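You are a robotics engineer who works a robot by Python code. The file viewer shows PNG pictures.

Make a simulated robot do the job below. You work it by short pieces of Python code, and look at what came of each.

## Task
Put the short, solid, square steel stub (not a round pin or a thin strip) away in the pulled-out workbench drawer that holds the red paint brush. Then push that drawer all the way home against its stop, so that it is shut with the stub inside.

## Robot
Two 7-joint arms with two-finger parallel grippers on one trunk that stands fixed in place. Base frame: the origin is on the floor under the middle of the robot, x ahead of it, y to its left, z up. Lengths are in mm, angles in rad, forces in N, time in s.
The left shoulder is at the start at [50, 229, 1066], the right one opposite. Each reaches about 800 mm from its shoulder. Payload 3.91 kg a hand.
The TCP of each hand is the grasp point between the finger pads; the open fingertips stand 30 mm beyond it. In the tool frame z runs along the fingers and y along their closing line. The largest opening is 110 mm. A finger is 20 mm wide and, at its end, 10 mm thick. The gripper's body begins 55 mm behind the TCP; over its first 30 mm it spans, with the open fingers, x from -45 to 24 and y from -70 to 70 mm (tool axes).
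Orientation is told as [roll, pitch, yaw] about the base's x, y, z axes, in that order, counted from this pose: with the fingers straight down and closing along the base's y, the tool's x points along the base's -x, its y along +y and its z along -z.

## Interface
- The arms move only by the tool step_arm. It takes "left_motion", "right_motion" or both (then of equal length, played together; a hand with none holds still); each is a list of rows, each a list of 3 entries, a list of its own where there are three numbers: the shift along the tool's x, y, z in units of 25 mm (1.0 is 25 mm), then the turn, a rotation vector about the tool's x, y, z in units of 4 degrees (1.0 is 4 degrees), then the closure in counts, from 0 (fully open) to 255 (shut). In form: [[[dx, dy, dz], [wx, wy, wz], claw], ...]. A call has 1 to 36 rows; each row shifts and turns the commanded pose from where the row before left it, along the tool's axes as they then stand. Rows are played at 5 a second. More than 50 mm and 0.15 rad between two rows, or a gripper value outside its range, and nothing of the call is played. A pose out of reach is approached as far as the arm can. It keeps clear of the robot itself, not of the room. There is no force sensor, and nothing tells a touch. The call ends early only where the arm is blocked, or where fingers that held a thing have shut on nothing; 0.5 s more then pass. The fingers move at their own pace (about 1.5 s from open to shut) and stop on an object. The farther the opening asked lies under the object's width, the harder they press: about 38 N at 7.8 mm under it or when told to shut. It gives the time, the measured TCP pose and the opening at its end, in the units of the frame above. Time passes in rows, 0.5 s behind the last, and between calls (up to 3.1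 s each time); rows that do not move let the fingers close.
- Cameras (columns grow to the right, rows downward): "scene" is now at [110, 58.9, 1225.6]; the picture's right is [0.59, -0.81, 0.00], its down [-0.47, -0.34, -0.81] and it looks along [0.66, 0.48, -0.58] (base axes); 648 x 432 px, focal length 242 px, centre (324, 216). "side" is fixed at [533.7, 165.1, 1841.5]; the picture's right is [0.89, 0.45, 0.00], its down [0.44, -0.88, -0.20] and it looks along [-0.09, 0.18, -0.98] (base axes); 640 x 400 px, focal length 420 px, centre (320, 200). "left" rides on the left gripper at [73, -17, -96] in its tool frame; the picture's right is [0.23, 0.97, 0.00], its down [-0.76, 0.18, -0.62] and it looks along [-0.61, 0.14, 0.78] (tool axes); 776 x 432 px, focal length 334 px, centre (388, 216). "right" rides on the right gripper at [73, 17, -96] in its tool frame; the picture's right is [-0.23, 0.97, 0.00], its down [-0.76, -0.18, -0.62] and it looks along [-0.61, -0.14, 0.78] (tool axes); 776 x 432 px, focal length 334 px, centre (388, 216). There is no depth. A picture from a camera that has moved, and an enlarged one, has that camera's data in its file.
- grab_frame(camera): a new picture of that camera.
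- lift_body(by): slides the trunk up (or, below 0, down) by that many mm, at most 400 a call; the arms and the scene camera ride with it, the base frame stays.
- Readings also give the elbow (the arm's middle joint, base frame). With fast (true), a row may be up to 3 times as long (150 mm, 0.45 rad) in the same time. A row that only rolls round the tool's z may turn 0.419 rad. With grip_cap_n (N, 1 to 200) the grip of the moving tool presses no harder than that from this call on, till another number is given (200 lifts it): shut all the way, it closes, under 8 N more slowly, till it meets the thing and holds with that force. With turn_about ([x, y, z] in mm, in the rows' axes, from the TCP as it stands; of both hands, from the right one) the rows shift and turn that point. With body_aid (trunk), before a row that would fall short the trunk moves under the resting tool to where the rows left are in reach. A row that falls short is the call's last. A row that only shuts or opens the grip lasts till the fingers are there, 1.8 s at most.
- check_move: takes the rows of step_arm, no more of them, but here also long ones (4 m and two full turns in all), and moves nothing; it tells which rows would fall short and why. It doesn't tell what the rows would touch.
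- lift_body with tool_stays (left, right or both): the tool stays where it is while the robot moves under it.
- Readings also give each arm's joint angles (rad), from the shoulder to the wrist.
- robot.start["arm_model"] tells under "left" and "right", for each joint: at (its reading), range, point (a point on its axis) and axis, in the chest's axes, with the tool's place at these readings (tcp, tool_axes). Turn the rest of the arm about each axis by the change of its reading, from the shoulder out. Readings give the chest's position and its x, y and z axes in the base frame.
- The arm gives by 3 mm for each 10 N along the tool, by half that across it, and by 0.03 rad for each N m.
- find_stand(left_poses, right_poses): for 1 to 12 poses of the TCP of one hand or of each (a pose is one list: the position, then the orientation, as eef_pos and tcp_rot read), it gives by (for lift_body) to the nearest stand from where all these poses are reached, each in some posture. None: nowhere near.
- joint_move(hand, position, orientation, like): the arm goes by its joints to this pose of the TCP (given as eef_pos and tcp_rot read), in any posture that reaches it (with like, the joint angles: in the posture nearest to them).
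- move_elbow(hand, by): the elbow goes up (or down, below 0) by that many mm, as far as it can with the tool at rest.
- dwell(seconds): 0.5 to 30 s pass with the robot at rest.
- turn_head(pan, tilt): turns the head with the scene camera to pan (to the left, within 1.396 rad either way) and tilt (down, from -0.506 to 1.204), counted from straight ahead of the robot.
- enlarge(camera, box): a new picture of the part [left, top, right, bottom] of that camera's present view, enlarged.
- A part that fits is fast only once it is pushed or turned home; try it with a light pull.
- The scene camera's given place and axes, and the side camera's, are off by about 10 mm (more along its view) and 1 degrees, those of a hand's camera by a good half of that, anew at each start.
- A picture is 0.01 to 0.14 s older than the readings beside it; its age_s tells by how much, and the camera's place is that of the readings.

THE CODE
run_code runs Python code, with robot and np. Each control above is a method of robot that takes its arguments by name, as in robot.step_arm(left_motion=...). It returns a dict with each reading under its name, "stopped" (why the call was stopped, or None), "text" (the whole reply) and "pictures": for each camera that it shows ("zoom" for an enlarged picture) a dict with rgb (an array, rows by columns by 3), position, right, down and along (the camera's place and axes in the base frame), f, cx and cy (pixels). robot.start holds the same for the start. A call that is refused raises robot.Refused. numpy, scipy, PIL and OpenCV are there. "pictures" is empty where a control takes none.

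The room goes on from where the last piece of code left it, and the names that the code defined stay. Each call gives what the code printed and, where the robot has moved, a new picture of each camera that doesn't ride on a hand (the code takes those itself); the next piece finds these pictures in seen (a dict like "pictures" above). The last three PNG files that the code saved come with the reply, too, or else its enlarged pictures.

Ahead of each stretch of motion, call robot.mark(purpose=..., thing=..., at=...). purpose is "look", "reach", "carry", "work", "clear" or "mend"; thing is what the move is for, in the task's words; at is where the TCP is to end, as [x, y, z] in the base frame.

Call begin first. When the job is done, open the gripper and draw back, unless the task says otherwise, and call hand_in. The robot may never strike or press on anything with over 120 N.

Request:
begin()

```text
The code runs in /workdir/runs/start0.
time_s: 0.0
left_eef_pos: [240.3, 339.1, 1200.0]
left_tcp_rot: [-0.002, -0.001, -0.001]
left_opening: 110.1
left_joint angles: [0.298, 2.18, 0.482, 1.883, -0.665, 2.011, -2.552]
left_elbow: [11.7, 476.0, 1244.1]
right_eef_pos: [353.0, 16.9, 1190.5]
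right_tcp_rot: [-0.001, 0.0, 0.001]
right_opening: 109.9
right_joint angles: [2.203, 0.127, -1.321, 1.349, -0.979, 1.974, -1.712]
right_elbow: [297.3, -251.2, 1251.6]
trunk travel left (down, up): [-286.0, 217.0]
chest position: [0.8, 0.2, 1065.3]
chest axes: [[1.0, -0.0002, 0.0], [0.0002, 1.0, 0.0], [0.0, 0.0, 1.0]]
head pan, tilt: [0.63, 0.625]
at 0 s; pictures: scene, side
```

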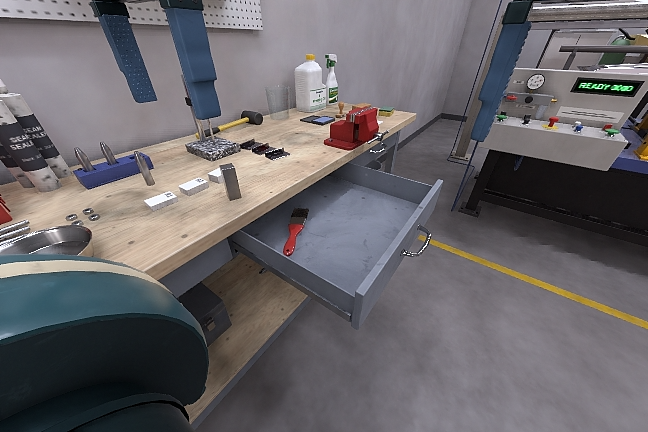

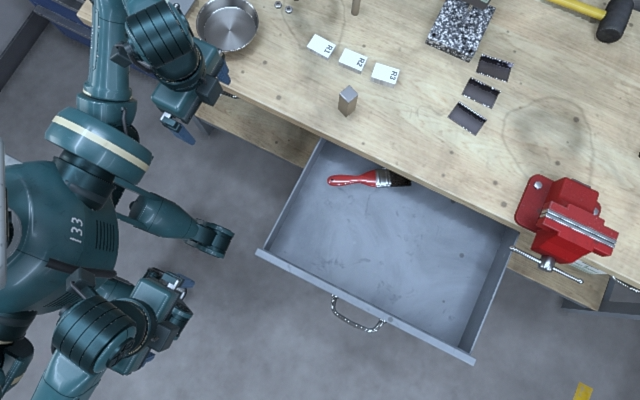

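```python
from PIL import Image
import json
print(robot.start.keys())
print(robot.start['text'])
print(robot.start['arm_model'])
for k,p in robot.start['pictures'].items():
    print(k,{a:b for a,b in p.items() if a!='rgb'})
z1=robot.enlarge(camera='side',box=[290,20,450,130])
z2=robot.enlarge(camera='scene',box=[120,120,280,230])
z3=robot.enlarge(camera='scene',box=[0,60,216,260])
for z in (z1,z2,z3): print(z['text'])
```

```text
dict_keys(['stopped', 'text', 'time_s', 'left_eef_pos', 'left_tcp_rot', 'left_opening', 'left_joint angles', 'left_elbow', 'right_eef_pos', 'right_tcp_rot', 'right_opening', 'right_joint angles', 'right_elbow', 'trunk travel left (down, up)', 'chest position', 'chest axes', 'head pan, tilt', 'pictures', 'arm_model'])
time_s: 0.0
left_eef_pos: [240.3, 339.1, 1200.0]
left_tcp_rot: [-0.002, -0.001, -0.001]
left_opening: 110.1
left_joint angles: [0.298, 2.18, 0.482, 1.883, -0.665, 2.011, -2.552]
left_elbow: [11.7, 476.0, 1244.1]
right_eef_pos: [353.0, 16.9, 1190.5]
right_tcp_rot: [-0.001, 0.0, 0.001]
right_opening: 109.9
right_joint angles: [2.203, 0.127, -1.321, 1.349, -0.979, 1.974, -1.712]
right_elbow: [297.3, -251.2, 1251.6]
trunk travel left (down, up): [-286.0, 217.0]
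chest position: [0.8, 0.2, 1065.3]
chest axes: [[1.0, -0.0002, 0.0], [0.0002, 1.0, 0.0], [0.0, 0.0, 1.0]]
head pan, tilt: [0.63, 0.625]
{'left': {'at': [0.29793, 2.17992, 0.48136, 1.88269, -0.66567, 2.00992, -2.5515], 'range': [[-1.15192, 2.96706], [-0.40143, 2.56563], [-2.56563, 2.56563], [0.03491, 2.51327], [-2.86234, 2.86234], [-2.00713, 2.00713], [-3.00197, 3.00197]], 'point': [[50.0, 164.6, 0.0], [50.0, 229.0, 0.0], [34.4, 305.3, 50.9], [12.6, 477.9, 182.0], [86.1, 443.5, 237.1], [239.5, 340.8, 323.8], [239.5, 340.8, 268.8]], 'axis': [[0.0, -1.0, 0.0], [0.9559, 0.0, 0.2936], [0.168, -0.8201, -0.547], [0.656, 0.5072, -0.5589], [-0.7519, 0.5039, -0.4252], [0.5567, 0.8307, 0.0], [-0.0001, 0.0001, 1.0]], 'slides': [False, False, False, False, False, False, False], 'tcp': [239.5, 340.7, 133.8], 'tool_axes': [[-1.0, 0.0003, -0.0001], [0.0003, 1.0, -0.0001], [0.0001, -0.0001, -1.0]]}, 'right': {'at': [2.20295, 0.12706, -1.32191, 1.34966, -0.97983, 1.97432, -1.71234], 'range': [[-1.15192, 2.96706], [-0.40143, 2.56563], [-2.56563, 2.56563], [0.03491, 2.51327], [-2.86234, 2.86234], [-2.00713, 2.00713], [-3.00197, 3.00197]], 'point': [[50.0, -164.6, 0.0], [50.0, -229.0, 0.0], [124.4, -240.8, 54.5], [297.1, -249.0, 187.1], [325.5, -168.4, 235.1], [352.0, 17.3, 315.3], [352.0, 17.3, 260.3]], 'axis': [[0.0, -1.0, 0.0], [0.5909, 0.0, -0.8067], [0.8002, -0.1267, 0.5861], [-0.5979, -0.2443, 0.7635], [0.1302, 0.9102, 0.3932], [-0.9899, 0.1417, -0.0002], [0.0002, 0.0005, -1.0]], 'slides': [False, False, False, False, False, False, False], 'tcp': [352.1, 17.4, 125.3], 'tool_axes': [[-1.0, 0.0006, -0.0002], [0.0006, 1.0, 0.0005], [0.0002, 0.0005, -1.0]]}}
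scene {'position': array([ 110. ,   58.9, 1225.6]), 'right': array([ 0.5892, -0.808 ,  0.    ]), 'down': array([-0.4727, -0.3447, -0.811 ]), 'along': array([ 0.6553,  0.4779, -0.585 ]), 'f': 241.6, 'cx': 324.0, 'cy': 216.0, 'age_s': 0.129}
right {'position': array([ 279.8,   35. , 1286.7]), 'right': array([0.2268, 0.974 , 0.0011]), 'down': array([ 0.7619, -0.1781,  0.6226]), 'along': array([ 0.6066, -0.1404, -0.7825]), 'f': 334.3, 'cx': 388.0, 'cy': 216.0, 'age_s': 0.125}
left {'position': array([ 166. ,  324.6, 1293.6]), 'right': array([-2.266e-01,  9.741e-01,  4.000e-04]), 'down': array([0.7618, 0.1769, 0.6231]), 'along': array([ 0.6068,  0.1415, -0.7821]), 'f': 334.3, 'cx': 388.0, 'cy': 216.0, 'age_s': 0.133}
side {'position': array([ 533.7,  165.1, 1841.5]), 'right': array([0.8941, 0.4479, 0.    ]), 'down': array([ 0.4386, -0.8755, -0.2028]), 'along': array([-0.0908,  0.1813, -0.9792]), 'f': 419.6, 'cx': 320.0, 'cy': 200.0, 'age_s': 0.141}
3.64 times; it has an f, cx and cy of its own
3.93 times; it has an f, cx and cy of its own
2.16 times; it has an f, cx and cy of its own
at 0 s; pictures: 002_zoom.png, 003_zoom.png, 004_zoom.png
```

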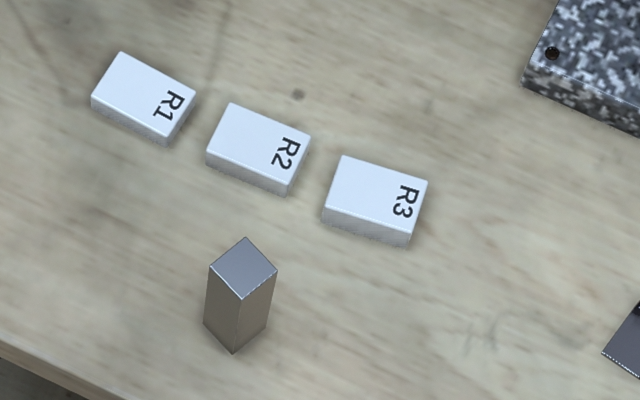

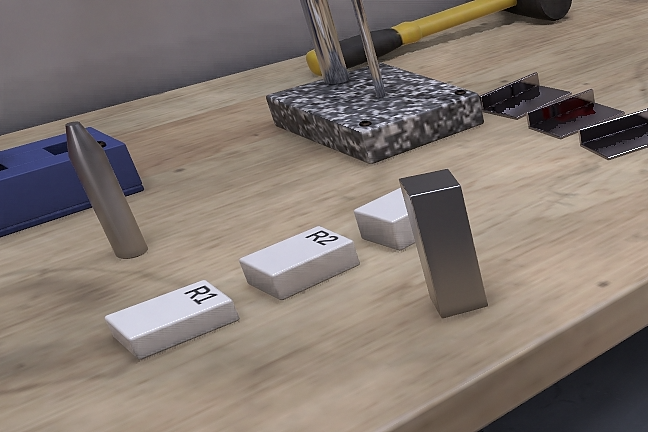

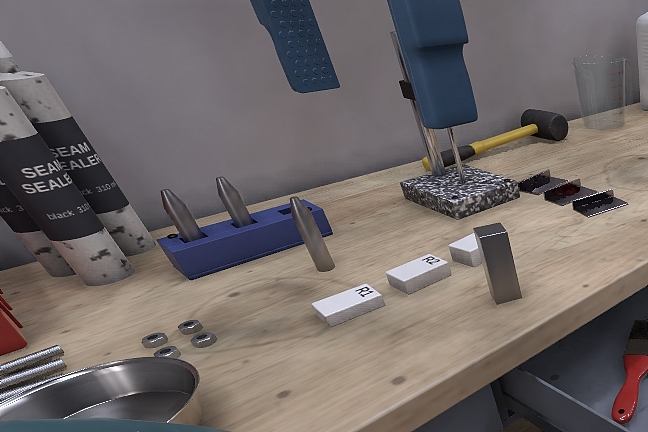

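```python
P0=robot.start['pictures']
L0=robot.grab_frame(camera='left')['pictures']['left']
R0=robot.grab_frame(camera='right')['pictures']['right']
Image.fromarray(L0['rgb']).save('l0.png');Image.fromarray(R0['rgb']).save('r0.png')
z4=robot.enlarge(camera='scene',box=[210,140,480,340])
Image.fromarray(z4['pictures']['zoom']['rgb']).save('z4.png')
```

```text
at 0 s; pictures: l0.png, r0.png, z4.png
```

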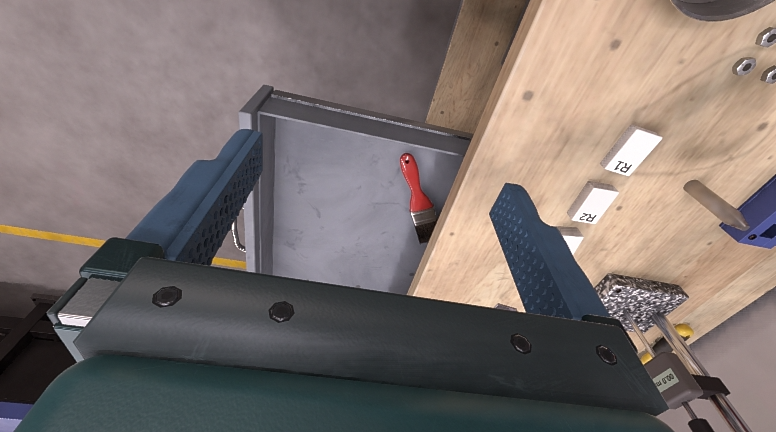

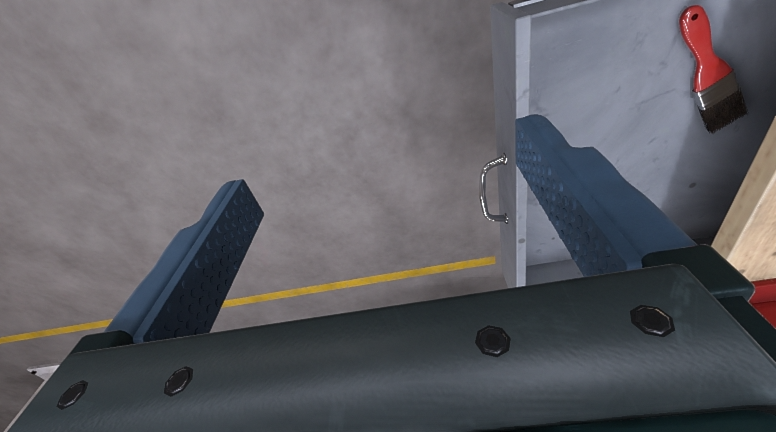

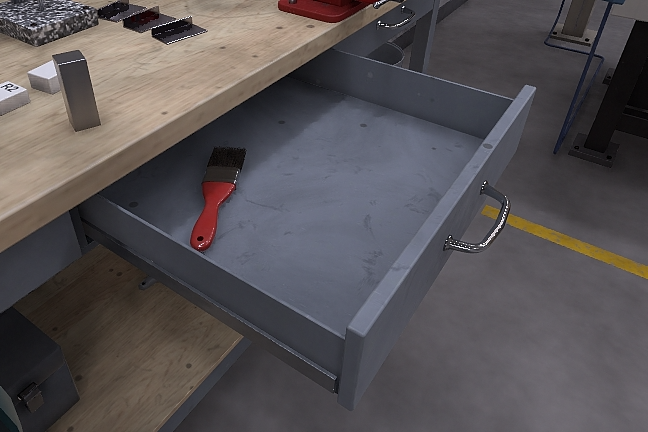

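```python
def ray(p,u,v):
    d=np.array(p['along'])+np.array(p['right'])*(u-p['cx'])/p['f']+np.array(p['down'])*(v-p['cy'])/p['f']
    return np.array(p['position'],float), d/np.linalg.norm(d)
def tri(*obs):
    A=np.zeros((3,3));b=np.zeros(3);rs=[ray(*o) for o in obs]
    for o,d in rs:
        M=np.eye(3)-np.outer(d,d);A+=M;b+=M@o
    x=np.linalg.solve(A,b)
    return x.round(1),[round(float(np.linalg.norm(np.cross(x-o,d))),1) for o,d in rs]
def onz(p,u,v,z):
    o,d=ray(p,u,v);return (o+d*(z-o[2])/d[2]).round(1)
def proj(p,x):
    d=np.array(x,float)-p['position'];z=d@p['along']
    return np.array([p['cx']+p['f']*(d@p['right'])/z,p['cy']+p['f']*(d@p['down'])/z])
Z1=z1['pictures']['zoom'];Z2=z2['pictures']['zoom'];Z4=z4['pictures']['zoom'];S=P0['side'];C=P0['scene']
for a,b in [((246,237),(399,179)),((278,270),(448,169)),((242,299),(461,185)),((209,266),(411,195)),((233,354),(487,306)),((203,322),(441,317))]:
    print('stub',tri((Z1,*a),(Z2,*b)))
zs=[robot.enlarge(camera='side',box=b)['pictures']['zoom'] for b in ([240,120,420,280],[310,270,490,382],[420,190,600,310])]
```

```text
stub (array([398.2, 583.4, 984.7]), [1.8, 1.8])
stub (array([425.1, 572.3, 984.7]), [2.2, 2.2])
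stub (array([414.1, 545.1, 985.3]), [2.5, 2.5])
stub (array([386.9, 555.3, 986.1]), [2.2, 2.2])
stub (array([413.3, 545.8, 899.9]), [2.2, 2.2])
stub (array([386.1, 556.8, 901.2]), [2.2, 2.2])
at 0 s; pictures: 008_zoom.png, 009_zoom.png, 010_zoom.png
```

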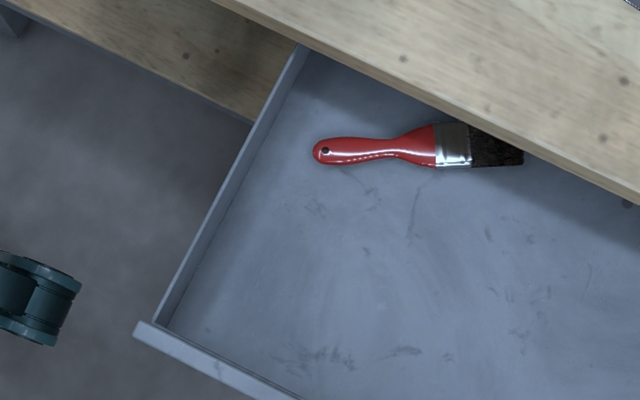

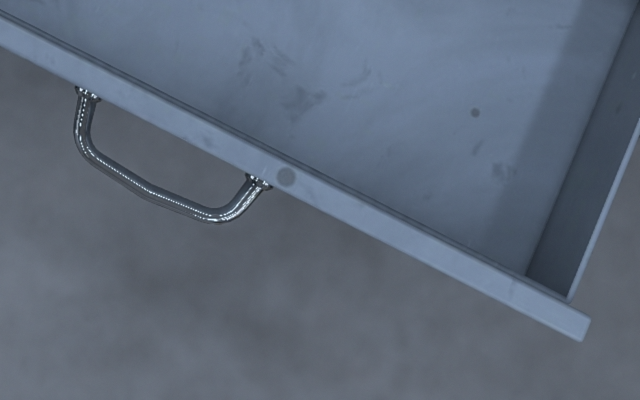

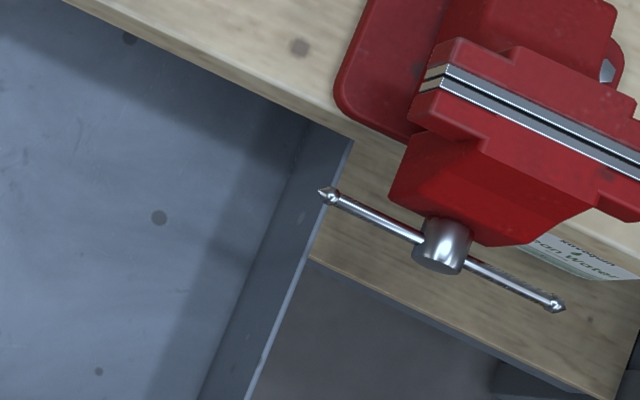

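```python
A,B,D=zs
print('front top near outer',tri((A,133,336),(Z4,363,337),(L0,240,113)))
print('front top near inner',tri((A,141,321),(Z4,348,328),(L0,257,115)))
print('front top far outer',tri((B,583,342),(Z4,536,88)))
print('front top far inner',tri((B,591,319),(Z4,525,85)))
print('spot on front top',tri((B,286,177),(Z4,487,146),(R0,521,240)))
print('floor spot1',tri((D,159,217),(Z4,363,125)))
print('floor spot2',tri((D,129,39),(Z4,281,123)))
print('brush hole',tri((A,325,151),(Z4,201,239),(L0,408,160),(R0,694,17)))
print('brush tip a',tri((A,524,165),(Z4,246,149)))
print('handle foot1',tri((B,87,94),(Z4,449,243),(R0,505,159)))
print('handle foot2',tri((B,258,182),(Z4,485,187),(R0,505,218)))
print('handle mid',tri((B,150,193),(Z4,499,226),(R0,483,191)))
print('side wall top near front',tri((A,155,321),(Z4,345,339)))
print('far wall top front',tri((B,570,299),(Z4,513,99)))
print('far floor corner',tri((B,526,276),(Z4,484,139)))
for uv in [(212,0),(640,205)]: print('bench edge lower',onz(A,*uv,860))
for uv in [(240,0),(640,192)]: print('bench edge',onz(A,*uv,900))
e1=robot.enlarge(camera='scene',box=[170,200,290,290])
e2=robot.enlarge(camera='scene',box=[310,110,430,200])
e3=robot.enlarge(camera='left',box=[380,60,540,200])
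```

```text
front top near outer (array([370.6, 164.9, 855.9]), [5.5, 5.2, 9.0])
front top near inner (array([371.4, 182.2, 851.5]), [7.5, 6.2, 10.8])
front top far outer (array([916.5, 163.3, 854.6]), [1.3, 1.3])
front top far inner (array([915.4, 178.7, 855.4]), [0.7, 0.7])
spot on front top (array([709.4, 170.2, 860.5]), [2.1, 2.6, 3.4])
floor spot1 (array([826.4, 400.4, 747.8]), [1.3, 1.3])
floor spot2 (array([750.7, 521.7, 745.5]), [0.7, 0.7])
brush hole (array([441.8, 424.8, 763.2]), [3.7, 3.3, 2.8, 1.9])
brush tip a (array([634.2, 506.9, 759.9]), [1.3, 1.3])
handle foot1 (array([576.8, 159. , 804. ]), [3.0, 4.1, 4.5])
handle foot2 (array([704.2, 158.7, 803.4]), [2.6, 2.8, 3.3])
handle mid (array([641.4, 121.3, 798.9]), [0.5, 2.3, 1.8])
side wall top near front (array([373.8, 182.5, 829.1]), [3.5, 3.5])
far wall top front (array([907.5, 186.3, 831.8]), [1.3, 1.3])
far floor corner (array([900.4, 199.3, 753.9]), [12.8, 12.8])
bench edge lower [277.9 491.5 860. ]
bench edge lower [739.3 490.  860. ]
bench edge [312.2 490.2 900. ]
bench edge [726.2 488.  900. ]
at 0 s; pictures: 011_zoom.png, 012_zoom.png, 013_zoom.png
```

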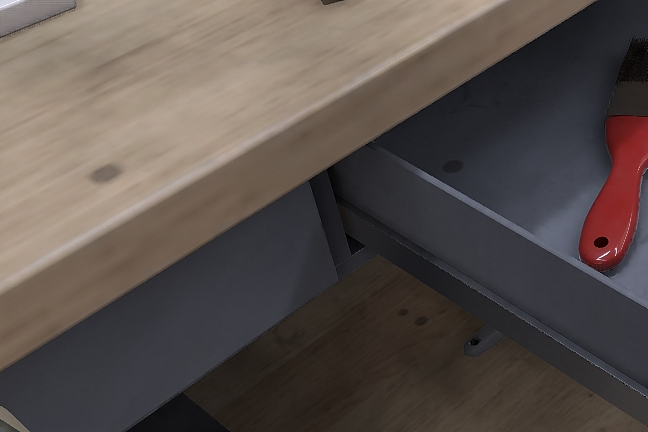

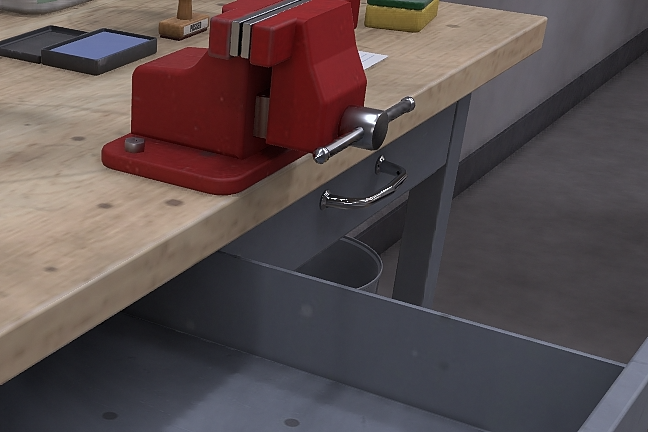

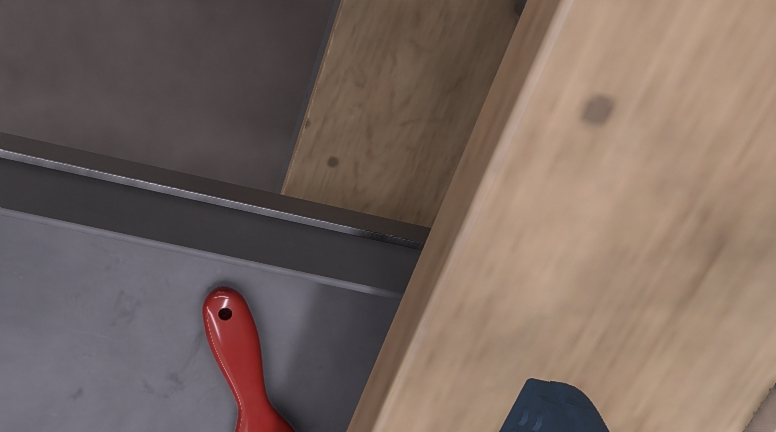

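```python
from scipy.spatial.transform import Rotation as Ro, Slerp, RotationSpline
from scipy.interpolate import CubicSpline, PchipInterpolator
RB=np.diag([-1.,1,-1])
def rpy2R(r): return Ro.from_euler('xyz',r).as_matrix()@RB
def R2rpy(R): return Ro.from_matrix(R@RB.T).as_euler('xyz')
def HT(head,tilt,spin=0): # heading of the fingers, tilt forward from straight down (deg)
    return rpy2R([0,-np.radians(tilt),np.radians(head)])@Ro.from_euler('z',spin,degrees=True).as_matrix()
def rows_of(p,R,poses):
    rows=[]
    for q,Q,c in poses:
        d=R.T@(np.array(q)-p)/25; w=np.degrees(Ro.from_matrix(R.T@Q).as_rotvec())/4
        rows.append([d.tolist(),w.tolist(),float(c)]);p=np.array(q,float);R=Q
    return rows
def cur(r,h='left'): return np.array(r[h+'_eef_pos'],float),rpy2R(r[h+'_tcp_rot'])
p0,Rs=cur(robot.start)
stub=np.array([406,564,943.])
for tilt in (45,60,70):
  for ph in (69,90,40):
    Rg=HT(69,tilt);f=Rg[:,2];g=stub-12*f
    Rp=HT(ph,tilt-90)
    poses=[(g-110*f,Rg,0),(g,Rg,0),(g+[0,-10,50],Rg,0),([520,300,900],Rp,0),([520,300,780],Rp,0)]
    r=robot.check_move(left_motion=rows_of(p0,Rs,poses))
    print(tilt,ph,r['text'])
print(r.keys())
```

```text
45 69 left hand would fall short: row 5 (row 5: joint 1, 2 at its end (1 is at the shoulder); short by 105.0 mm and 0.0 rad; another posture of the arm reaches the last pose; with body_aid the robot looks for a place from which the rows are in reach)
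45 90 left hand would fall short: row 5 (row 5: joint 1, 2 at its end (1 is at the shoulder); short by 38.0 mm and 0.0 rad; another posture of the arm reaches the last pose; with body_aid the robot looks for a place from which the rows are in reach)
45 40 left hand would fall short: row 4, 5 (row 4: joint 1, 2 at its end (1 is at the shoulder); short by 35.0 mm and 0.209 rad; the last pose is in reach with the trunk moved by -50.0 mm; with body_aid the robot looks for a place from which the rows are in reach)
60 69 left hand would fall short: row 5 (row 5: joint 1, 2 at its end (1 is at the shoulder); short by 48.0 mm and 0.0 rad; another posture of the arm reaches the last pose; with body_aid the robot looks for a place from which the rows are in reach)
60 90 every row is in reach
60 40 left hand would fall short: row 4, 5 (row 4: joint 1, 2 at its end (1 is at the shoulder); short by 5.0 mm and 0.035 rad; another posture of the arm reaches the last pose; with body_aid the robot looks for a place from which the rows are in reach)
70 69 left hand would fall short: row 5 (row 5: joint 1, 2 at its end (1 is at the shoulder); short by 20.0 mm and 0.0 rad; another posture of the arm reaches the last pose; with body_aid the robot looks for a place from which the rows are in reach)
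70 90 every row is in reach
70 40 left hand would fall short: row 5 (row 5: joint 1, 2 at its end (1 is at the shoulder); short by 68.0 mm and 0.0 rad; another posture of the arm reaches the last pose; with body_aid the robot looks for a place from which the rows are in reach)
dict_keys(['stopped', 'text', 'left hand would fall short', 'pictures'])
at 0 s; pictures: scene, side
```

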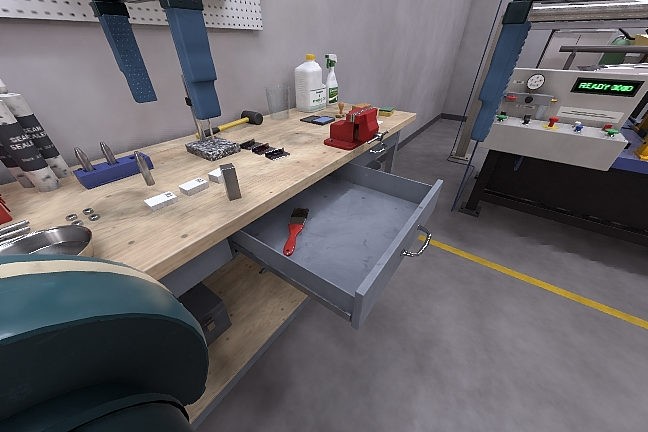

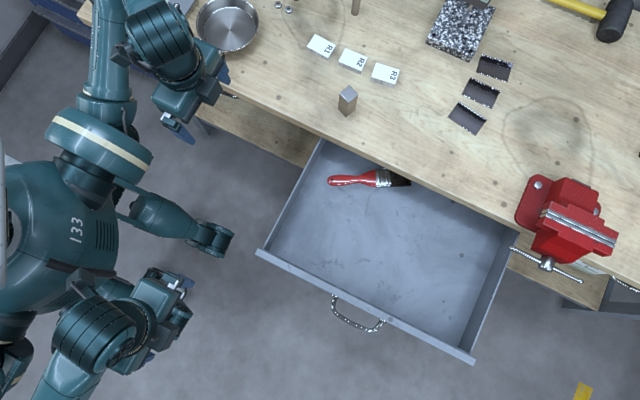

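```python
from scipy.optimize import least_squares
AM=robot.start['arm_model']['left']
at=np.array(AM['at']);rng=np.array(AM['range']);pts=np.array(AM['point']);axs=np.array(AM['axis']);axs/=np.linalg.norm(axs,axis=1)[:,None]
chest=np.array([0.8,0.2,1065.3])
def fk(q,ch=chest):
    R=np.eye(3);t=np.zeros(3);J=[]
    for i in range(7):
        J.append(R@pts[i]+t+ch)
        Ri=Ro.from_rotvec(axs[i]*(q[i]-at[i])).as_matrix()
        t=t+R@(pts[i]-Ri@pts[i]);R=R@Ri
    return R@np.array(AM['tcp'])+t+ch,R@np.array(AM['tool_axes']).T,np.array(J)
def ik(p,R,q0,ch=chest,w=0.5):
    def res(q):
        a,b,_=fk(q,ch);return np.r_[a-p,200*Ro.from_matrix(b.T@R).as_rotvec(),w*(q-q0)]
    s=least_squares(res,np.clip(q0,rng[:,0]+1e-3,rng[:,1]-1e-3),bounds=(rng[:,0],rng[:,1]),max_nfev=40)
    return s.x,np.linalg.norm(s.fun[:6])
np.set_printoptions(suppress=True,precision=2,linewidth=160)
rs=np.random.RandomState(0)
def sols(p,R,n=25,ch=chest):
    out=[]
    for i in range(n):
        q,e=ik(np.array(p,float),R,rs.uniform(rng[:,0],rng[:,1]),ch)
        if e<1: out.append(q)
    out.sort(key=lambda q:(q[1]>1.571,fk(q,ch)[2][3][2]))
    for q in out: print('  ',q,fk(q,ch)[2][3].round())
for nm,p,R in [('grasp',stub-12*HT(69,60)[:,2],HT(69,60)),('place',[520,290,780],HT(90,-30)),('place130',[520,290,780],HT(130,-30)),('push0',[641,90,805],HT(70,45)),('push1',[641,450,805],HT(70,45))]:
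    print(nm);sols(p,R)
```

```text
grasp
   [ 0.41  0.27  0.46  2.09 -0.55 -1.65  0.37] [186. 321. 801.]
   [ 0.45  0.2   0.5   2.09  2.55  1.61 -2.84] [197. 301. 801.]
   [ 0.39  0.31  0.44  2.09  2.62  1.67 -2.74] [180. 330. 802.]
   [ 0.51  0.1   0.56  2.09 -0.67 -1.54  0.2 ] [215. 270. 805.]
   [ 0.35  0.41  0.39  2.09 -0.45 -1.73  0.51] [163. 359. 807.]
   [ 0.55  0.03  0.61  2.09  2.44  1.49 -3.  ] [228. 250. 811.]
   [ 0.55  0.03  0.61  2.09  2.44  1.49 -3.  ] [228. 250. 811.]
   [ 0.61 -0.05  0.67  2.09 -0.75 -1.42  0.06] [242. 227. 821.]
   [ 0.62 -0.06  0.68  2.09 -0.76 -1.41  0.05] [244. 224. 822.]
   [ 0.2   0.77  0.23  2.09 -0.15 -1.85  0.89] [114. 449. 855.]
   [ 0.95 -0.35  1.02  2.09 -0.9  -1.07 -0.27] [299. 139. 902.]
   [ 0.99 -0.37  1.05  2.09  2.23  1.04  2.85] [303. 134. 911.]
   [ 0.08  1.31  0.    2.09 -2.83  1.8  -1.68] [ 77. 529. 987.]
   [ 0.54  1.54 -0.59  2.09  0.48 -1.71  1.69] [  76.  539. 1055.]
   [ 0.81  1.54 -0.87  2.09  0.49 -1.7   1.7 ] [  76.  539. 1059.]
   [ 1.53  1.55 -1.6   2.09  0.5  -1.69  1.72] [  77.  539. 1064.]
   [ 1.94 -0.4   2.01  2.09  2.58  0.35  1.79] [ 327.  125. 1162.]
   [ 2.28 -0.16  2.37  2.09  0.49 -0.34 -2.69] [ 293.  194. 1256.]
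   [ 2.48  0.08  2.57  2.09  0.86 -0.54  3.  ] [ 254.  265. 1297.]
   [ 2.48  0.08  2.57  2.09  0.86 -0.54  3.  ] [ 254.  265. 1297.]
   [-1.15  1.59  1.07  2.09  0.51 -1.69  1.72] [  77.  539. 1067.]
   [-1.04  1.59  0.96  2.09  0.51 -1.69  1.73] [  77.  539. 1068.]
   [-0.33  1.66  0.2   2.09 -2.59  1.65 -1.35] [  79.  538. 1088.]
   [-0.23  1.9  -0.04  2.09 -2.45  1.5  -1.15] [  93.  523. 1158.]
place
   [ 0.64  0.33  0.08  1.31  0.81 -2.01  1.64] [242. 332. 843.]
   [ 0.64  0.33  0.08  1.31  0.81 -2.01  1.64] [242. 332. 843.]
   [ 0.64  0.33  0.08  1.31 -2.33  2.01 -1.5 ] [242. 332. 843.]
   [ 0.66  0.55 -0.23  1.31 -1.99  1.82 -1.37] [229. 388. 867.]
   [ 0.66  0.57 -0.25  1.31  1.17 -1.81  1.78] [229. 391. 869.]
   [ 0.91  0.86 -0.89  1.31  1.64 -1.45  1.84] [227. 454. 945.]
   [ 1.15 -0.31  1.29  1.31  2.33  2.01 -2.43] [328. 154. 946.]
   [ 0.92  0.87 -0.9   1.31  1.65 -1.44  1.84] [228. 455. 946.]
   [ 1.09  0.93 -1.21  1.31 -1.32  1.32 -1.32] [233. 466. 980.]
   [ 1.11  0.93 -1.24  1.31  1.83 -1.31  1.82] [233. 467. 982.]
   [ 1.47  0.94 -1.82  1.31  2.15 -1.1   1.72] [ 248.  468. 1041.]
   [ 1.57 -0.28  1.97  1.31 -1.4  -1.63  0.52] [ 354.  161. 1056.]
   [ 1.74  0.86 -2.28  1.31  2.47 -0.96  1.57] [ 265.  453. 1088.]
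   [ 1.77  0.84 -2.33  1.31  2.53 -0.95  1.54] [ 268.  450. 1095.]
   [ 1.83  0.79 -2.47  1.31  2.65 -0.91  1.47] [ 274.  440. 1109.]
place130
   [ 0.48  0.13  0.3   1.64  0.49 -1.89  2.16] [209. 276. 802.]
   [ 0.5   0.07  0.35  1.64  0.41 -1.91  2.1 ] [215. 259. 803.]
   [ 0.43  0.44  0.    1.64 -2.3   1.69 -0.72] [186. 362. 819.]
   [ 0.43  0.53 -0.08  1.64  0.92 -1.62  2.47] [182. 383. 830.]
   [ 0.44  0.58 -0.14  1.64  0.98 -1.57  2.51] [180. 398. 839.]
   [ 0.8  -0.34  0.9   1.64  2.86  1.95 -1.6 ] [272. 141. 866.]
   [ 0.53  0.81 -0.42  1.64 -1.95  1.36 -0.52] [177. 448. 884.]
   [ 0.55  0.85 -0.49  1.64  1.22 -1.31  2.64] [177. 456. 894.]
   [ 0.57  0.87 -0.52  1.64  1.24 -1.29  2.64] [178. 459. 900.]
   [ 1.    1.08 -1.19  1.64 -1.63  0.97 -0.43] [191. 494. 984.]
   [ 1.01  1.08 -1.21  1.64 -1.62  0.97 -0.43] [192. 494. 985.]
   [ 1.06  1.09 -1.27  1.64 -1.6   0.94 -0.43] [193. 495. 992.]
   [ 1.17  1.1  -1.42  1.64  1.59 -0.89  2.72] [ 197.  497. 1006.]
   [ 1.57  1.08 -1.95  1.64 -1.36  0.7  -0.46] [ 213.  494. 1057.]
   [ 1.61  1.07 -2.02  1.64  1.81 -0.67  2.68] [ 215.  493. 1064.]
   [ 1.97 -0.13  2.57  1.64 -1.51 -0.97  0.82] [ 342.  200. 1169.]
   [-1.12  2.31  0.46  1.64  2.45 -0.38  2.31] [ 252.  452. 1144.]
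push0
push1
   [ 0.89  0.16  0.06  0.9  -0.63 -1.41  1.05] [302. 279. 889.]
   [ 0.91  0.06  0.26  0.9  -0.82 -1.34  0.97] [307. 254. 891.]
   [ 0.91  0.31 -0.26  0.9  -0.33 -1.48  1.19] [297. 318. 898.]
   [ 0.92  0.33 -0.32  0.9   2.86  1.49 -1.93] [297. 324. 901.]
   [ 0.94  0.38 -0.44  0.9  -0.17 -1.5   1.27] [296. 337. 908.]
   [ 0.94  0.39 -0.45  0.9  -0.16 -1.5   1.27] [296. 338. 909.]
   [ 1.01 -0.13  0.72  0.9   1.91  1.15 -2.29] [321. 203. 914.]
   [ 1.02  0.49 -0.75  0.9   0.09 -1.5   1.4 ] [297. 363. 931.]
   [ 1.2   0.59 -1.23  0.9   0.46 -1.45  1.58] [303. 386. 974.]
   [ 1.24  0.6  -1.33  0.9   0.53 -1.43  1.62] [305. 388. 983.]
   [ 1.28  0.61 -1.42  0.9   0.6  -1.41  1.65] [306. 390. 992.]
   [ 1.32  0.61 -1.51  0.9   0.66 -1.39  1.67] [ 308.  390. 1000.]
   [ 1.34  0.61 -1.56  0.9   0.7  -1.38  1.69] [ 309.  391. 1005.]
   [ 1.43 -0.27  1.78  0.9   0.88  0.71 -2.19] [ 352.  167. 1020.]
   [ 1.57  0.56 -2.11  0.9   1.08 -1.23  1.82] [ 323.  379. 1054.]
   [ 1.69  0.47 -2.45  0.9  -1.8   1.09 -1.27] [ 333.  358. 1082.]
   [ 1.7  -0.1   2.49  0.9  -0.17  0.59 -1.7 ] [ 360.  210. 1088.]
   [ 1.72  0.43 -2.57  0.9  -1.71  1.05 -1.26] [ 336.  349. 1090.]
at 0 s; pictures: none, as the robot has not moved
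```

```python
E1=e1['pictures']['zoom'];E2=e2['pictures']['zoom'];E3=e3['pictures']['zoom']
def onax(p,u,v,ax,val):
    o,d=ray(p,u,v);return (o+d*(val-o[ax])/d[ax]).round(1)
print('front top outer',onax(Z4,363,337,1,163),'bottom',onax(Z4,351,410,1,163))
for z in (730,740,750): print('neighbour corner',onz(E1,339,282,z))
print('neighbour handle',onz(E2,324,200,803),onz(E2,380,164,803),onz(E2,385,193,800))
print('bench edge scene',onz(E1,0,293,900),onz(E1,505,0,900),'under',onax(E1,0,370,1,490),onax(E1,597,0,1,490))
print('bowl',onz(S,227,27,930),onz(S,227,56,930))
def track(q,way,ch,n=6,show=True):
    p,R,_=fk(q,ch);worst=0
    for nm,p1,R1 in way:
        sl=Slerp([0,1],Ro.from_matrix([R,R1]));p1=np.array(p1,float)
        for t in np.linspace(0,1,n+1)[1:]:
            q,e=ik(p+(p1-p)*t,sl(t).as_matrix(),q,ch);worst=max(worst,e)
        p,R=p1,R1
        if show: print('  ',nm,q,fk(q,ch)[2][3].round(),'margin',round(min((q-rng[:,0]).min(),(rng[:,1]-q).min()),2),'err',round(worst,1))
    return q
for dz in (0,100):
  for tilt in (50,):
    ch=chest+[0,0,dz];Rg=HT(69,tilt);f=Rg[:,2];g=stub-12*f;Rp=HT(110,tilt-90)
    for q0 in ([0.3,1.3,-0.3,2.1,-2.3,1.7,-1.6],[1.2,1.4,-1.3,2.1,-2.3,1.7,-1.6]):
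        q,e=ik(g-80*f,Rg,np.array(q0),ch);print(dz,tilt,q,fk(q,ch)[2][3].round(),e)
        track(q,[('g',g,Rg),('lift',g+[0,-10,50],Rg),('over',[520,280,900],Rp),('place',[520,280,780],Rp),('up',[520,260,930],HT(90,-10)),('pre',[520,90,900],HT(70,35)),('p0',[520,130,810],HT(70,45)),('p1',[520,480,805],HT(85,60))],ch)
```

```text
front top outer [375.3 163.  844.4] bottom [373.2 163.  730.9]
neighbour corner [348.1 549.3 730. ]
neighbour corner [343.3 539.4 740. ]
neighbour corner [338.5 529.5 750. ]
neighbour handle [1133.   535.1  803. ] [1260.9  535.1  803. ] [1193.6  497.7  800. ]
bench edge scene [186.7 480.7 900. ] [446.7 481.1 900. ] under [175.7 490.  859.7] [521.2 490.  859.1]
bowl [ 55.6 616.  930. ] [ 93.3 548.4 930. ]
0 50 [ 0.75  1.44 -0.48  2.2  -2.41  2.01 -1.57] [  97.  535. 1042.] 0.009883134557040664
   g [ 0.61  1.55 -0.58  2.03 -2.44  1.68 -1.53] [  75.  539. 1060.] margin 0.33 err 0.0
   lift [ 0.73  1.48 -0.49  2.04 -2.43  1.84 -1.66] [  88.  537. 1050.] margin 0.16 err 0.0
   over [ 0.74  0.81 -0.34  1.58 -1.62  1.6  -0.81] [212. 450. 917.] margin 0.41 err 0.0
   place [ 0.54  0.76 -0.37  1.47 -1.7   1.4  -1.02] [184. 438. 878.] margin 0.61 err 0.0
   up [ 1.13  0.67 -0.68  1.49 -1.86  2.01 -0.96] [284. 412. 973.] margin 0.0 err 0.0
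   pre [ 1.56  0.17 -1.58  1.39 -2.    2.01 -0.79] [ 360.  262. 1061.] margin 0.0 err 0.0
   p0 [ 1.43  0.19 -1.77  1.39 -2.17  1.93 -0.73] [ 355.  270. 1019.] margin 0.08 err 0.0
   p1 [ 1.49  0.83 -2.    1.4  -2.42  1.7  -0.9 ] [ 273.  445. 1040.] margin 0.31 err 0.0
0 50 [ 1.37  1.5  -1.15  2.2  -2.34  1.95 -1.5 ] [  91.  537. 1065.] 0.0004524527207120518
   g [ 1.27  1.56 -1.24  2.03 -2.43  1.67 -1.52] [  75.  539. 1065.] margin 0.34 err 0.0
   lift [ 1.36  1.52 -1.16  2.04 -2.38  1.8  -1.62] [  85.  538. 1066.] margin 0.2 err 0.0
   over [ 1.04  1.06 -0.9   1.58 -1.31  1.28 -0.84] [199. 493. 993.] margin 0.72 err 0.0
   place [ 0.84  1.01 -0.96  1.47 -1.35  1.08 -1.03] [192. 482. 954.] margin 0.93 err 0.0
   up [ 1.37  0.81 -1.1   1.49 -1.59  1.77 -0.92] [ 274.  442. 1030.] margin 0.23 err 0.0
   pre [ 1.56  0.17 -1.58  1.39 -2.    2.01 -0.79] [ 360.  262. 1061.] margin 0.0 err 0.0
   p0 [ 1.43  0.19 -1.77  1.39 -2.17  1.93 -0.73] [ 355.  270. 1019.] margin 0.08 err 0.0
   p1 [ 1.49  0.83 -2.    1.4  -2.42  1.7  -0.9 ] [ 273.  445. 1040.] margin 0.31 err 0.0
100 50 [ 0.25  1.42 -0.33  2.21 -2.58  1.83 -1.39] [  82.  535. 1119.] 0.0007454009597326141
   g [ 0.16  1.43 -0.37  1.99 -2.65  1.56 -1.4 ] [  77.  535. 1119.] margin 0.21 err 0.0
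   lift [ 0.24  1.47 -0.32  2.04 -2.56  1.66 -1.46] [  78.  537. 1132.] margin 0.3 err 0.0
   over [ 0.5   0.54 -0.05  1.5  -1.95  1.67 -1.04] [196. 387. 941.] margin 0.34 err 0.0
   place [ 0.41  0.47 -0.09  1.26 -2.    1.45 -1.29] [179. 367. 918.] margin 0.55 err 0.0
   up [ 0.81  0.52 -0.42  1.49 -2.2   1.99 -1.13] [261. 376. 990.] margin 0.02 err 0.0
   pre [ 1.21  0.14 -1.4   1.32 -2.41  2.01 -0.88] [ 341.  253. 1058.] margin 0.0 err 0.0
   p0 [ 1.09  0.14 -1.58  1.19 -2.57  1.88 -0.84] [ 326.  253. 1023.] margin 0.13 err 0.0
   p1 [ 1.09  0.73 -1.66  1.15 -2.68  1.62 -0.93] [ 267.  420. 1050.] margin 0.18 err 0.0
100 50 [ 1.18  1.52 -1.32  2.21 -2.5   1.75 -1.28] [  86.  538. 1156.] 0.000778632582732576
   g [ 1.1   1.51 -1.39  1.99 -2.58  1.5  -1.3 ] [  85.  538. 1152.] margin 0.28 err 0.0
   lift [ 1.18  1.53 -1.31  2.04 -2.51  1.61 -1.39] [  81.  538. 1158.] margin 0.36 err 0.0
   over [ 0.92  1.04 -1.03  1.5  -1.3   1.08 -1.01] [ 193.  488. 1070.] margin 0.93 err 0.0
   place [ 0.76  0.89 -1.06  1.26 -1.29  0.93 -1.25] [ 201.  460. 1021.] margin 1.07 err 0.0
   up [ 1.24  0.84 -1.24  1.49 -1.65  1.54 -0.96] [ 262.  447. 1101.] margin 0.47 err 0.0
   pre [ 1.38  0.15 -1.66  1.32 -2.14  1.87 -0.76] [ 354.  255. 1106.] margin 0.14 err 0.0
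   p0 [ 1.25  0.12 -1.83  1.19 -2.3   1.77 -0.72] [ 343.  248. 1062.] margin 0.23 err 0.0
   p1 [ 1.27  0.69 -2.    1.15 -2.46  1.54 -0.81] [ 288.  413. 1083.] margin 0.41 err 0.0
at 0 s; pictures: none, as the robot has not moved
```

```python
def tip2tcp(tip,R): return np.array(tip,float)-30*R[:,2]
for tilt,ph in ((55,100),(60,100),(60,120)):
  for (h0,t0),(h1,t1) in (((60,75),(60,75)),((65,55),(75,75)),((50,80),(60,80))):
    Rg=HT(69,tilt);f=Rg[:,2];g=stub-12*f
    Rp=HT(ph,tilt-90);Ra=HT(h0,t0);Rb=HT(h1,t1)
    poses=[(g-90*f,Rg,0),(g,Rg,0),(g+[0,-10,50],Rg,0),([520,300,900],Rp,0),([520,300,780],Rp,0),([515,280,915],HT(90,-10),0),([490,110,905],HT(70,35),0),(tip2tcp([510,135,780],Ra),Ra,0),(tip2tcp([510,545,780],Rb),Rb,0)]
    r=robot.check_move(left_motion=rows_of(p0,Rs,poses))
    print(tilt,ph,h0,t0,h1,t1,r['text'])
for dz in (0,100):
    ch=chest+[0,0,dz];tilt=55;Rg=HT(69,tilt);f=Rg[:,2];g=stub-12*f;Rp=HT(100,tilt-90)
    for (h0,t0),(h1,t1) in (((60,75),(60,75)),((65,55),(75,75)),((50,80),(60,80))):
        Ra=HT(h0,t0);Rb=HT(h1,t1)
        q,e=ik(np.array([520,300,780.]),Rp,np.array([0.84,1.01,-0.96,1.47,-1.35,1.08,-1.03]),ch);print(dz,h0,t0,h1,t1,q)
        track(q,[('up',[515,280,915],HT(90,-10)),('pre',[490,110,905],HT(70,35)),('p0',tip2tcp([510,135,780],Ra),Ra),('p1',tip2tcp([510,545,780],Rb),Rb)],ch)
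```

```text
55 100 60 75 60 75 left hand would fall short: row 7, 8, 9 (row 7: joint 1, 2 at its end (1 is at the shoulder); short by 85.0 mm and 0.419 rad; another posture of the arm reaches the last pose; with body_aid the robot looks for a place from which the rows are in reach)
55 100 65 55 75 75 left hand would fall short: row 7, 8, 9 (row 7: joint 1, 2 at its end (1 is at the shoulder); short by 85.0 mm and 0.419 rad; another posture of the arm reaches the last pose; with body_aid the robot looks for a place from which the rows are in reach)
55 100 50 80 60 80 left hand would fall short: row 7, 8, 9 (row 7: joint 1, 2 at its end (1 is at the shoulder); short by 85.0 mm and 0.419 rad; another posture of the arm reaches the last pose; with body_aid the robot looks for a place from which the rows are in reach)
60 100 60 75 60 75 left hand would fall short: row 7, 8, 9 (row 7: joint 1, 2 at its end (1 is at the shoulder); short by 86.0 mm and 0.419 rad; another posture of the arm reaches the last pose; with body_aid the robot looks for a place from which the rows are in reach)
60 100 65 55 75 75 left hand would fall short: row 7, 8, 9 (row 7: joint 1, 2 at its end (1 is at the shoulder); short by 86.0 mm and 0.419 rad; another posture of the arm reaches the last pose; with body_aid the robot looks for a place from which the rows are in reach)
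60 100 50 80 60 80 left hand would fall short: row 7, 8, 9 (row 7: joint 1, 2 at its end (1 is at the shoulder); short by 86.0 mm and 0.419 rad; another posture of the arm reaches the last pose; with body_aid the robot looks for a place from which the rows are in reach)
60 120 60 75 60 75 left hand would fall short: row 7, 8, 9 (row 7: joint 1, 2 at its end (1 is at the shoulder); short by 87.0 mm and 0.419 rad; another posture of the arm reaches the last pose; with body_aid the robot looks for a place from which the rows are in reach)
60 120 65 55 75 75 left hand would fall short: row 7, 8, 9 (row 7: joint 1, 2 at its end (1 is at the shoulder); short by 87.0 mm and 0.419 rad; another posture of the arm reaches the last pose; with body_aid the robot looks for a place from which the rows are in reach)
60 120 50 80 60 80 left hand would fall short: row 7, 8, 9 (row 7: joint 1, 2 at its end (1 is at the shoulder); short by 87.0 mm and 0.419 rad; another posture of the arm reaches the last pose; with body_aid the robot looks for a place from which the rows are in reach)
0 60 75 60 75 [ 0.92  0.96 -0.99  1.35 -1.35  1.27 -1.21]
   up [ 1.33  0.87 -1.09  1.5  -1.6   1.75 -0.96] [ 261.  454. 1023.] margin 0.26 err 0.0
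   pre [ 1.61  0.27 -1.64  1.57 -1.9   2.01 -0.69] [ 355.  291. 1077.] margin 0.0 err 0.0
   p0 [ 1.49 -0.12 -2.28  1.33 -2.17  2.01 -0.54] [ 355.  178. 1028.] margin 0.0 err 0.0
   p1 [ 1.69  0.91 -2.57  1.66 -2.83  1.48 -0.66] [ 250.  467. 1072.] margin 0.0 err 0.0
0 65 55 75 75 [ 0.92  0.96 -0.99  1.35 -1.35  1.27 -1.21]
   up [ 1.33  0.87 -1.09  1.5  -1.6   1.75 -0.96] [ 261.  454. 1023.] margin 0.26 err 0.0
   pre [ 1.61  0.27 -1.64  1.57 -1.9   2.01 -0.69] [ 355.  291. 1077.] margin 0.0 err 0.0
   p0 [ 1.46  0.09 -1.95  1.42 -2.19  1.96 -0.64] [ 358.  238. 1024.] margin 0.04 err 0.0
   p1 [ 1.57  0.82 -2.38  1.48 -2.61  1.62 -0.71] [ 273.  446. 1051.] margin 0.19 err 0.0
0 50 80 60 80 [ 0.92  0.96 -0.99  1.35 -1.35  1.27 -1.21]
   up [ 1.33  0.87 -1.09  1.5  -1.6   1.75 -0.96] [ 261.  454. 1023.] margin 0.26 err 0.0
   pre [ 1.61  0.27 -1.64  1.57 -1.9   2.01 -0.69] [ 355.  291. 1077.] margin 0.0 err 0.0
   p0 [ 1.5  -0.11 -2.36  1.46 -2.31  2.01 -0.51] [ 356.  182. 1030.] margin 0.0 err 0.0
   p1 [ 1.64  0.87 -2.57  1.62 -2.86  1.55 -0.61] [ 260.  459. 1062.] margin 0.0 err 2.1
100 60 75 60 75 [ 0.8   0.84 -1.02  1.14 -1.37  1.14 -1.41]
   up [ 1.16  0.87 -1.15  1.49 -1.69  1.55 -1.01] [ 250.  454. 1087.] margin 0.46 err 0.0
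   pre [ 1.32  0.25 -1.58  1.52 -2.19  1.97 -0.71] [ 347.  287. 1090.] margin 0.04 err 0.0
   p0 [ 1.1  -0.12 -2.11  0.98 -2.61  1.97 -0.68] [ 319.  176. 1018.] margin 0.04 err 0.0
   p1 [ 1.34  0.77 -2.46  1.36 -2.86  1.41 -0.52] [ 273.  435. 1097.] margin 0.0 err 0.0
100 65 55 75 75 [ 0.8   0.84 -1.02  1.14 -1.37  1.14 -1.41]
   up [ 1.16  0.87 -1.15  1.49 -1.69  1.55 -1.01] [ 250.  454. 1087.] margin 0.46 err 0.0
   pre [ 1.32  0.25 -1.58  1.52 -2.19  1.97 -0.71] [ 347.  287. 1090.] margin 0.04 err 0.0
   p0 [ 1.17  0.04 -1.89  1.18 -2.46  1.88 -0.69] [ 335.  222. 1039.] margin 0.13 err 0.0
   p1 [ 1.2   0.71 -2.16  1.16 -2.73  1.53 -0.67] [ 276.  418. 1066.] margin 0.13 err 0.0
100 50 80 60 80 [ 0.8   0.84 -1.02  1.14 -1.37  1.14 -1.41]
   up [ 1.16  0.87 -1.15  1.49 -1.69  1.55 -1.01] [ 250.  454. 1087.] margin 0.46 err 0.0
   pre [ 1.32  0.25 -1.58  1.52 -2.19  1.97 -0.71] [ 347.  287. 1090.] margin 0.04 err 0.0
   p0 [ 1.11 -0.08 -2.21  1.11 -2.72  1.97 -0.66] [ 321.  189. 1017.] margin 0.04 err 0.0
   p1 [ 1.31  0.71 -2.5   1.3  -2.86  1.46 -0.46] [ 282.  421. 1087.] margin 0.0 err 0.0
at 0 s; pictures: scene, side
```

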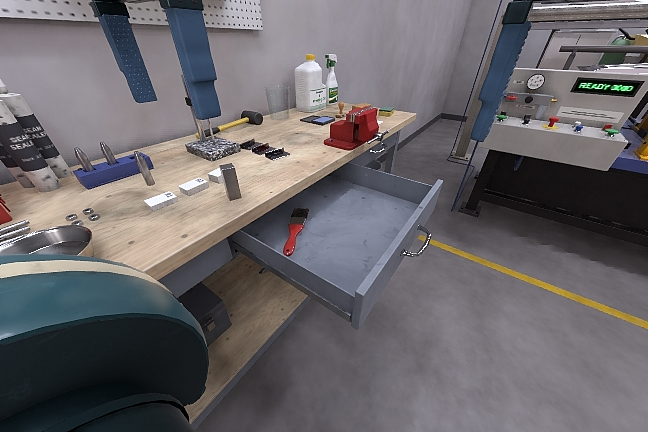

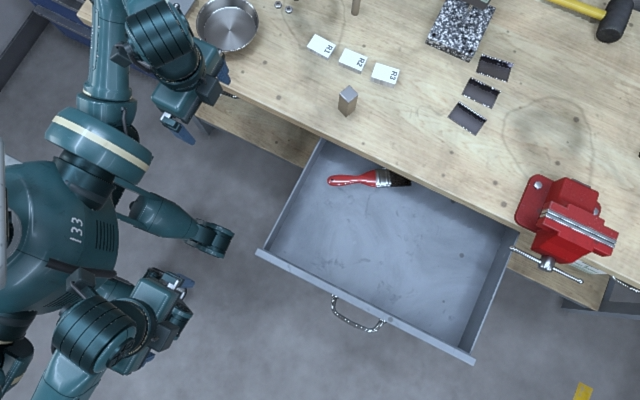

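```python
ch=chest+[0,0,100];TH=58
Rg=HT(69,TH);f=Rg[:,2];h=np.array([np.cos(np.radians(69)),np.sin(np.radians(69)),0])
g=np.array([406,564,953.])-18.7*h
pre=g-80*f;print(g,pre,R2rpy(Rg))
qa,e=ik(p0,Rs,at,ch);print(qa,e)
for q0 in ([0.5,1.3,-0.6,2.2,-2.5,1.8,-1.4],[0.9,1.4,-1.0,2.2,-2.5,1.8,-1.4],[0.2,1.3,-0.3,2.2,-2.5,1.8,-1.4]):
    qb,e=ik(pre,Rg,np.array(q0),ch);print(qb,e,fk(qb,ch)[2][3])
    for t in np.linspace(0,1,7):
        p,R,J=fk(qa+(qb-qa)*t,ch);print('     ',p.round(),R[:,2],J[3].round())
    Rp=HT(100,TH-90)
    track(qb,[('g',g,Rg),('lift',g+[0,-15,45],Rg),('over',[520,290,900],Rp),('place',[520,290,780],Rp)],ch)
```

```text
[399.3  546.54 953.  ] [374.99 483.2  995.39] [ 0.   -1.01  1.2 ]
[ 0.39  1.93  0.32  2.19 -0.83  1.9  -2.4 ] 0.0011356105275822674
[ 0.46  1.4  -0.65  2.27 -2.77  1.9  -1.29] 0.0006130960633896702 [  93.35  532.68 1114.65]
      [ 240.  339. 1200.] [ 0. -0. -1.] [  24.  517. 1279.]
      [ 276.  386. 1159.] [ 0.05  0.14 -0.99] [  35.  527. 1253.]
      [ 303.  428. 1117.] [ 0.07  0.29 -0.95] [  46.  534. 1225.]
      [ 324.  460. 1078.] [ 0.1   0.45 -0.89] [  58.  538. 1197.]
      [ 342.  481. 1044.] [ 0.14  0.59 -0.79] [  70.  539. 1170.]
      [ 359.  490. 1017.] [ 0.2   0.71 -0.67] [  82.  537. 1142.]
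      [375. 483. 995.] [ 0.3   0.79 -0.53] [  93.  533. 1115.]
   g [ 0.38  1.45 -0.69  2.04 -2.8   1.62 -1.28] [  84.  535. 1123.] margin 0.06 err 0.0
   lift [ 0.46  1.46 -0.64  2.11 -2.73  1.72 -1.36] [  86.  536. 1131.] margin 0.13 err 0.0
   over [ 0.63  0.64 -0.27  1.41 -1.88  1.71 -1.14] [215. 411. 974.] margin 0.3 err 0.0
   place [ 0.53  0.56 -0.32  1.18 -1.96  1.49 -1.37] [202. 389. 946.] margin 0.52 err 0.0
[ 0.83  1.45 -1.06  2.27 -2.71  1.87 -1.22] 0.00060919145985438 [  97.98  534.76 1135.6 ]
      [ 240.  339. 1200.] [ 0. -0. -1.] [  24.  517. 1279.]
      [ 272.  389. 1158.] [ 0.04  0.13 -0.99] [  29.  527. 1253.]
      [ 296.  432. 1114.] [ 0.06  0.28 -0.96] [  37.  534. 1226.]
      [ 315.  464. 1074.] [ 0.07  0.44 -0.9 ] [  49.  538. 1200.]
      [ 334.  485. 1040.] [ 0.11  0.58 -0.8 ] [  63.  539. 1176.]
      [ 354.  491. 1013.] [ 0.18  0.71 -0.68] [  79.  538. 1155.]
      [375. 483. 995.] [ 0.3   0.79 -0.53] [  98.  535. 1136.]
   g [ 0.77  1.48 -1.11  2.04 -2.77  1.6  -1.23] [  89.  536. 1138.] margin 0.09 err 0.0
   lift [ 0.84  1.49 -1.05  2.11 -2.7   1.7  -1.31] [  89.  537. 1145.] margin 0.16 err 0.0
   over [ 0.78  0.86 -0.67  1.41 -1.59  1.46 -1.1 ] [ 211.  456. 1027.] margin 0.54 err 0.0
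   place [ 0.66  0.74 -0.72  1.18 -1.65  1.28 -1.32] [208. 430. 988.] margin 0.73 err 0.0
[ 0.37  1.38 -0.56  2.27 -2.79  1.91 -1.32] 0.007639057599605474 [  91.84  531.54 1107.18]
      [ 240.  339. 1200.] [ 0. -0. -1.] [  24.  517. 1279.]
      [ 277.  386. 1159.] [ 0.05  0.14 -0.99] [  36.  527. 1252.]
      [ 304.  427. 1118.] [ 0.08  0.3  -0.95] [  48.  534. 1224.]
      [ 326.  459. 1079.] [ 0.11  0.45 -0.89] [  60.  538. 1195.]
      [ 344.  480. 1045.] [ 0.15  0.6  -0.79] [  71.  539. 1166.]
      [ 360.  489. 1017.] [ 0.21  0.71 -0.67] [  82.  537. 1136.]
      [375. 483. 995.] [ 0.3   0.79 -0.53] [  92.  532. 1107.]
   g [ 0.29  1.43 -0.59  2.04 -2.82  1.62 -1.3 ] [  82.  535. 1118.] margin 0.05 err 0.0
   lift [ 0.37  1.44 -0.54  2.11 -2.74  1.73 -1.38] [  85.  535. 1125.] margin 0.12 err 0.0
   over [ 0.62  0.59 -0.19  1.41 -1.95  1.76 -1.16] [218. 398. 965.] margin 0.24 err 0.0
   place [ 0.52  0.52 -0.24  1.18 -2.02  1.53 -1.39] [202. 379. 939.] margin 0.48 err 0.0
at 0 s; pictures: none, as the robot has not moved
```

```python
ch=chest+[0,0,80];TH=55
Rg=HT(69,TH);f=Rg[:,2]
g=np.array([406,564,953.])-18.3*h
pre=g-80*f
qb,e=ik(pre,Rg,np.array([0.7,1.4,-0.8,2.2,-2.6,1.85,-1.3]),ch);print(qb,e,fk(qb,ch)[2][3])
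robot.mark(purpose='reach',thing='square steel stub',at=g.round(1).tolist())
r=robot.lift_body(by=80,tool_stays='left');print(r['text'])
r=robot.joint_move(hand='left',position=pre.tolist(),orientation=R2rpy(Rg).tolist(),like=qb.tolist());print(r['text'])
L1=robot.grab_frame(camera='left')['pictures']['left'];Image.fromarray(L1['rgb']).save('l1.png')
```

```text
[ 0.7   1.46 -0.8   2.27 -2.61  1.89 -1.31] 0.00012377973256971875 [  91.84  535.86 1117.94]
time_s: 1.8
left_eef_pos: [240.6, 341.1, 1198.7]
left_tcp_rot: [-0.002, -0.001, -0.001]
left_opening: 110.1
left_joint angles: [0.379, 1.983, 0.354, 2.14, -0.794, 1.916, -2.435]
left_elbow: [20.7, 511.1, 1272.9]
right_eef_pos: [352.3, 17.2, 1269.9]
right_tcp_rot: [-0.001, 0.0, 0.0]
right_opening: 109.9
right_joint angles: [2.203, 0.127, -1.323, 1.349, -0.979, 1.974, -1.714]
right_elbow: [295.7, -247.9, 1332.6]
trunk travel left (down, up): [-366.0, 137.0]
chest position: [0.1, 0.1, 1144.3]
chest axes: [[1.0, 0.0, 0.0], [0.0, 1.0, 0.0], [0.0, 0.0, 1.0]]
head pan, tilt: [0.63, 0.625]
time_s: 4.7
left_eef_pos: [375.1, 485.4, 999.6]
left_tcp_rot: [0.008, -0.96, 1.198]
left_opening: 110.1
left_joint angles: [0.691, 1.456, -0.794, 2.265, -2.616, 1.894, -1.316]
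left_elbow: [93.8, 532.7, 1114.9]
right_eef_pos: [352.1, 17.2, 1270.1]
right_tcp_rot: [-0.001, 0.0, 0.001]
right_opening: 109.9
right_joint angles: [2.203, 0.127, -1.323, 1.351, -0.979, 1.974, -1.712]
right_elbow: [295.7, -247.9, 1332.6]
trunk travel left (down, up): [-366.0, 137.0]
chest position: [0.1, 0.1, 1144.7]
chest axes: [[1.0, 0.0, 0.0], [0.0, 1.0, 0.0], [0.0, 0.0, 1.0]]
head pan, tilt: [0.63, 0.625]
at 5 s; pictures: scene, side, l1.png
```

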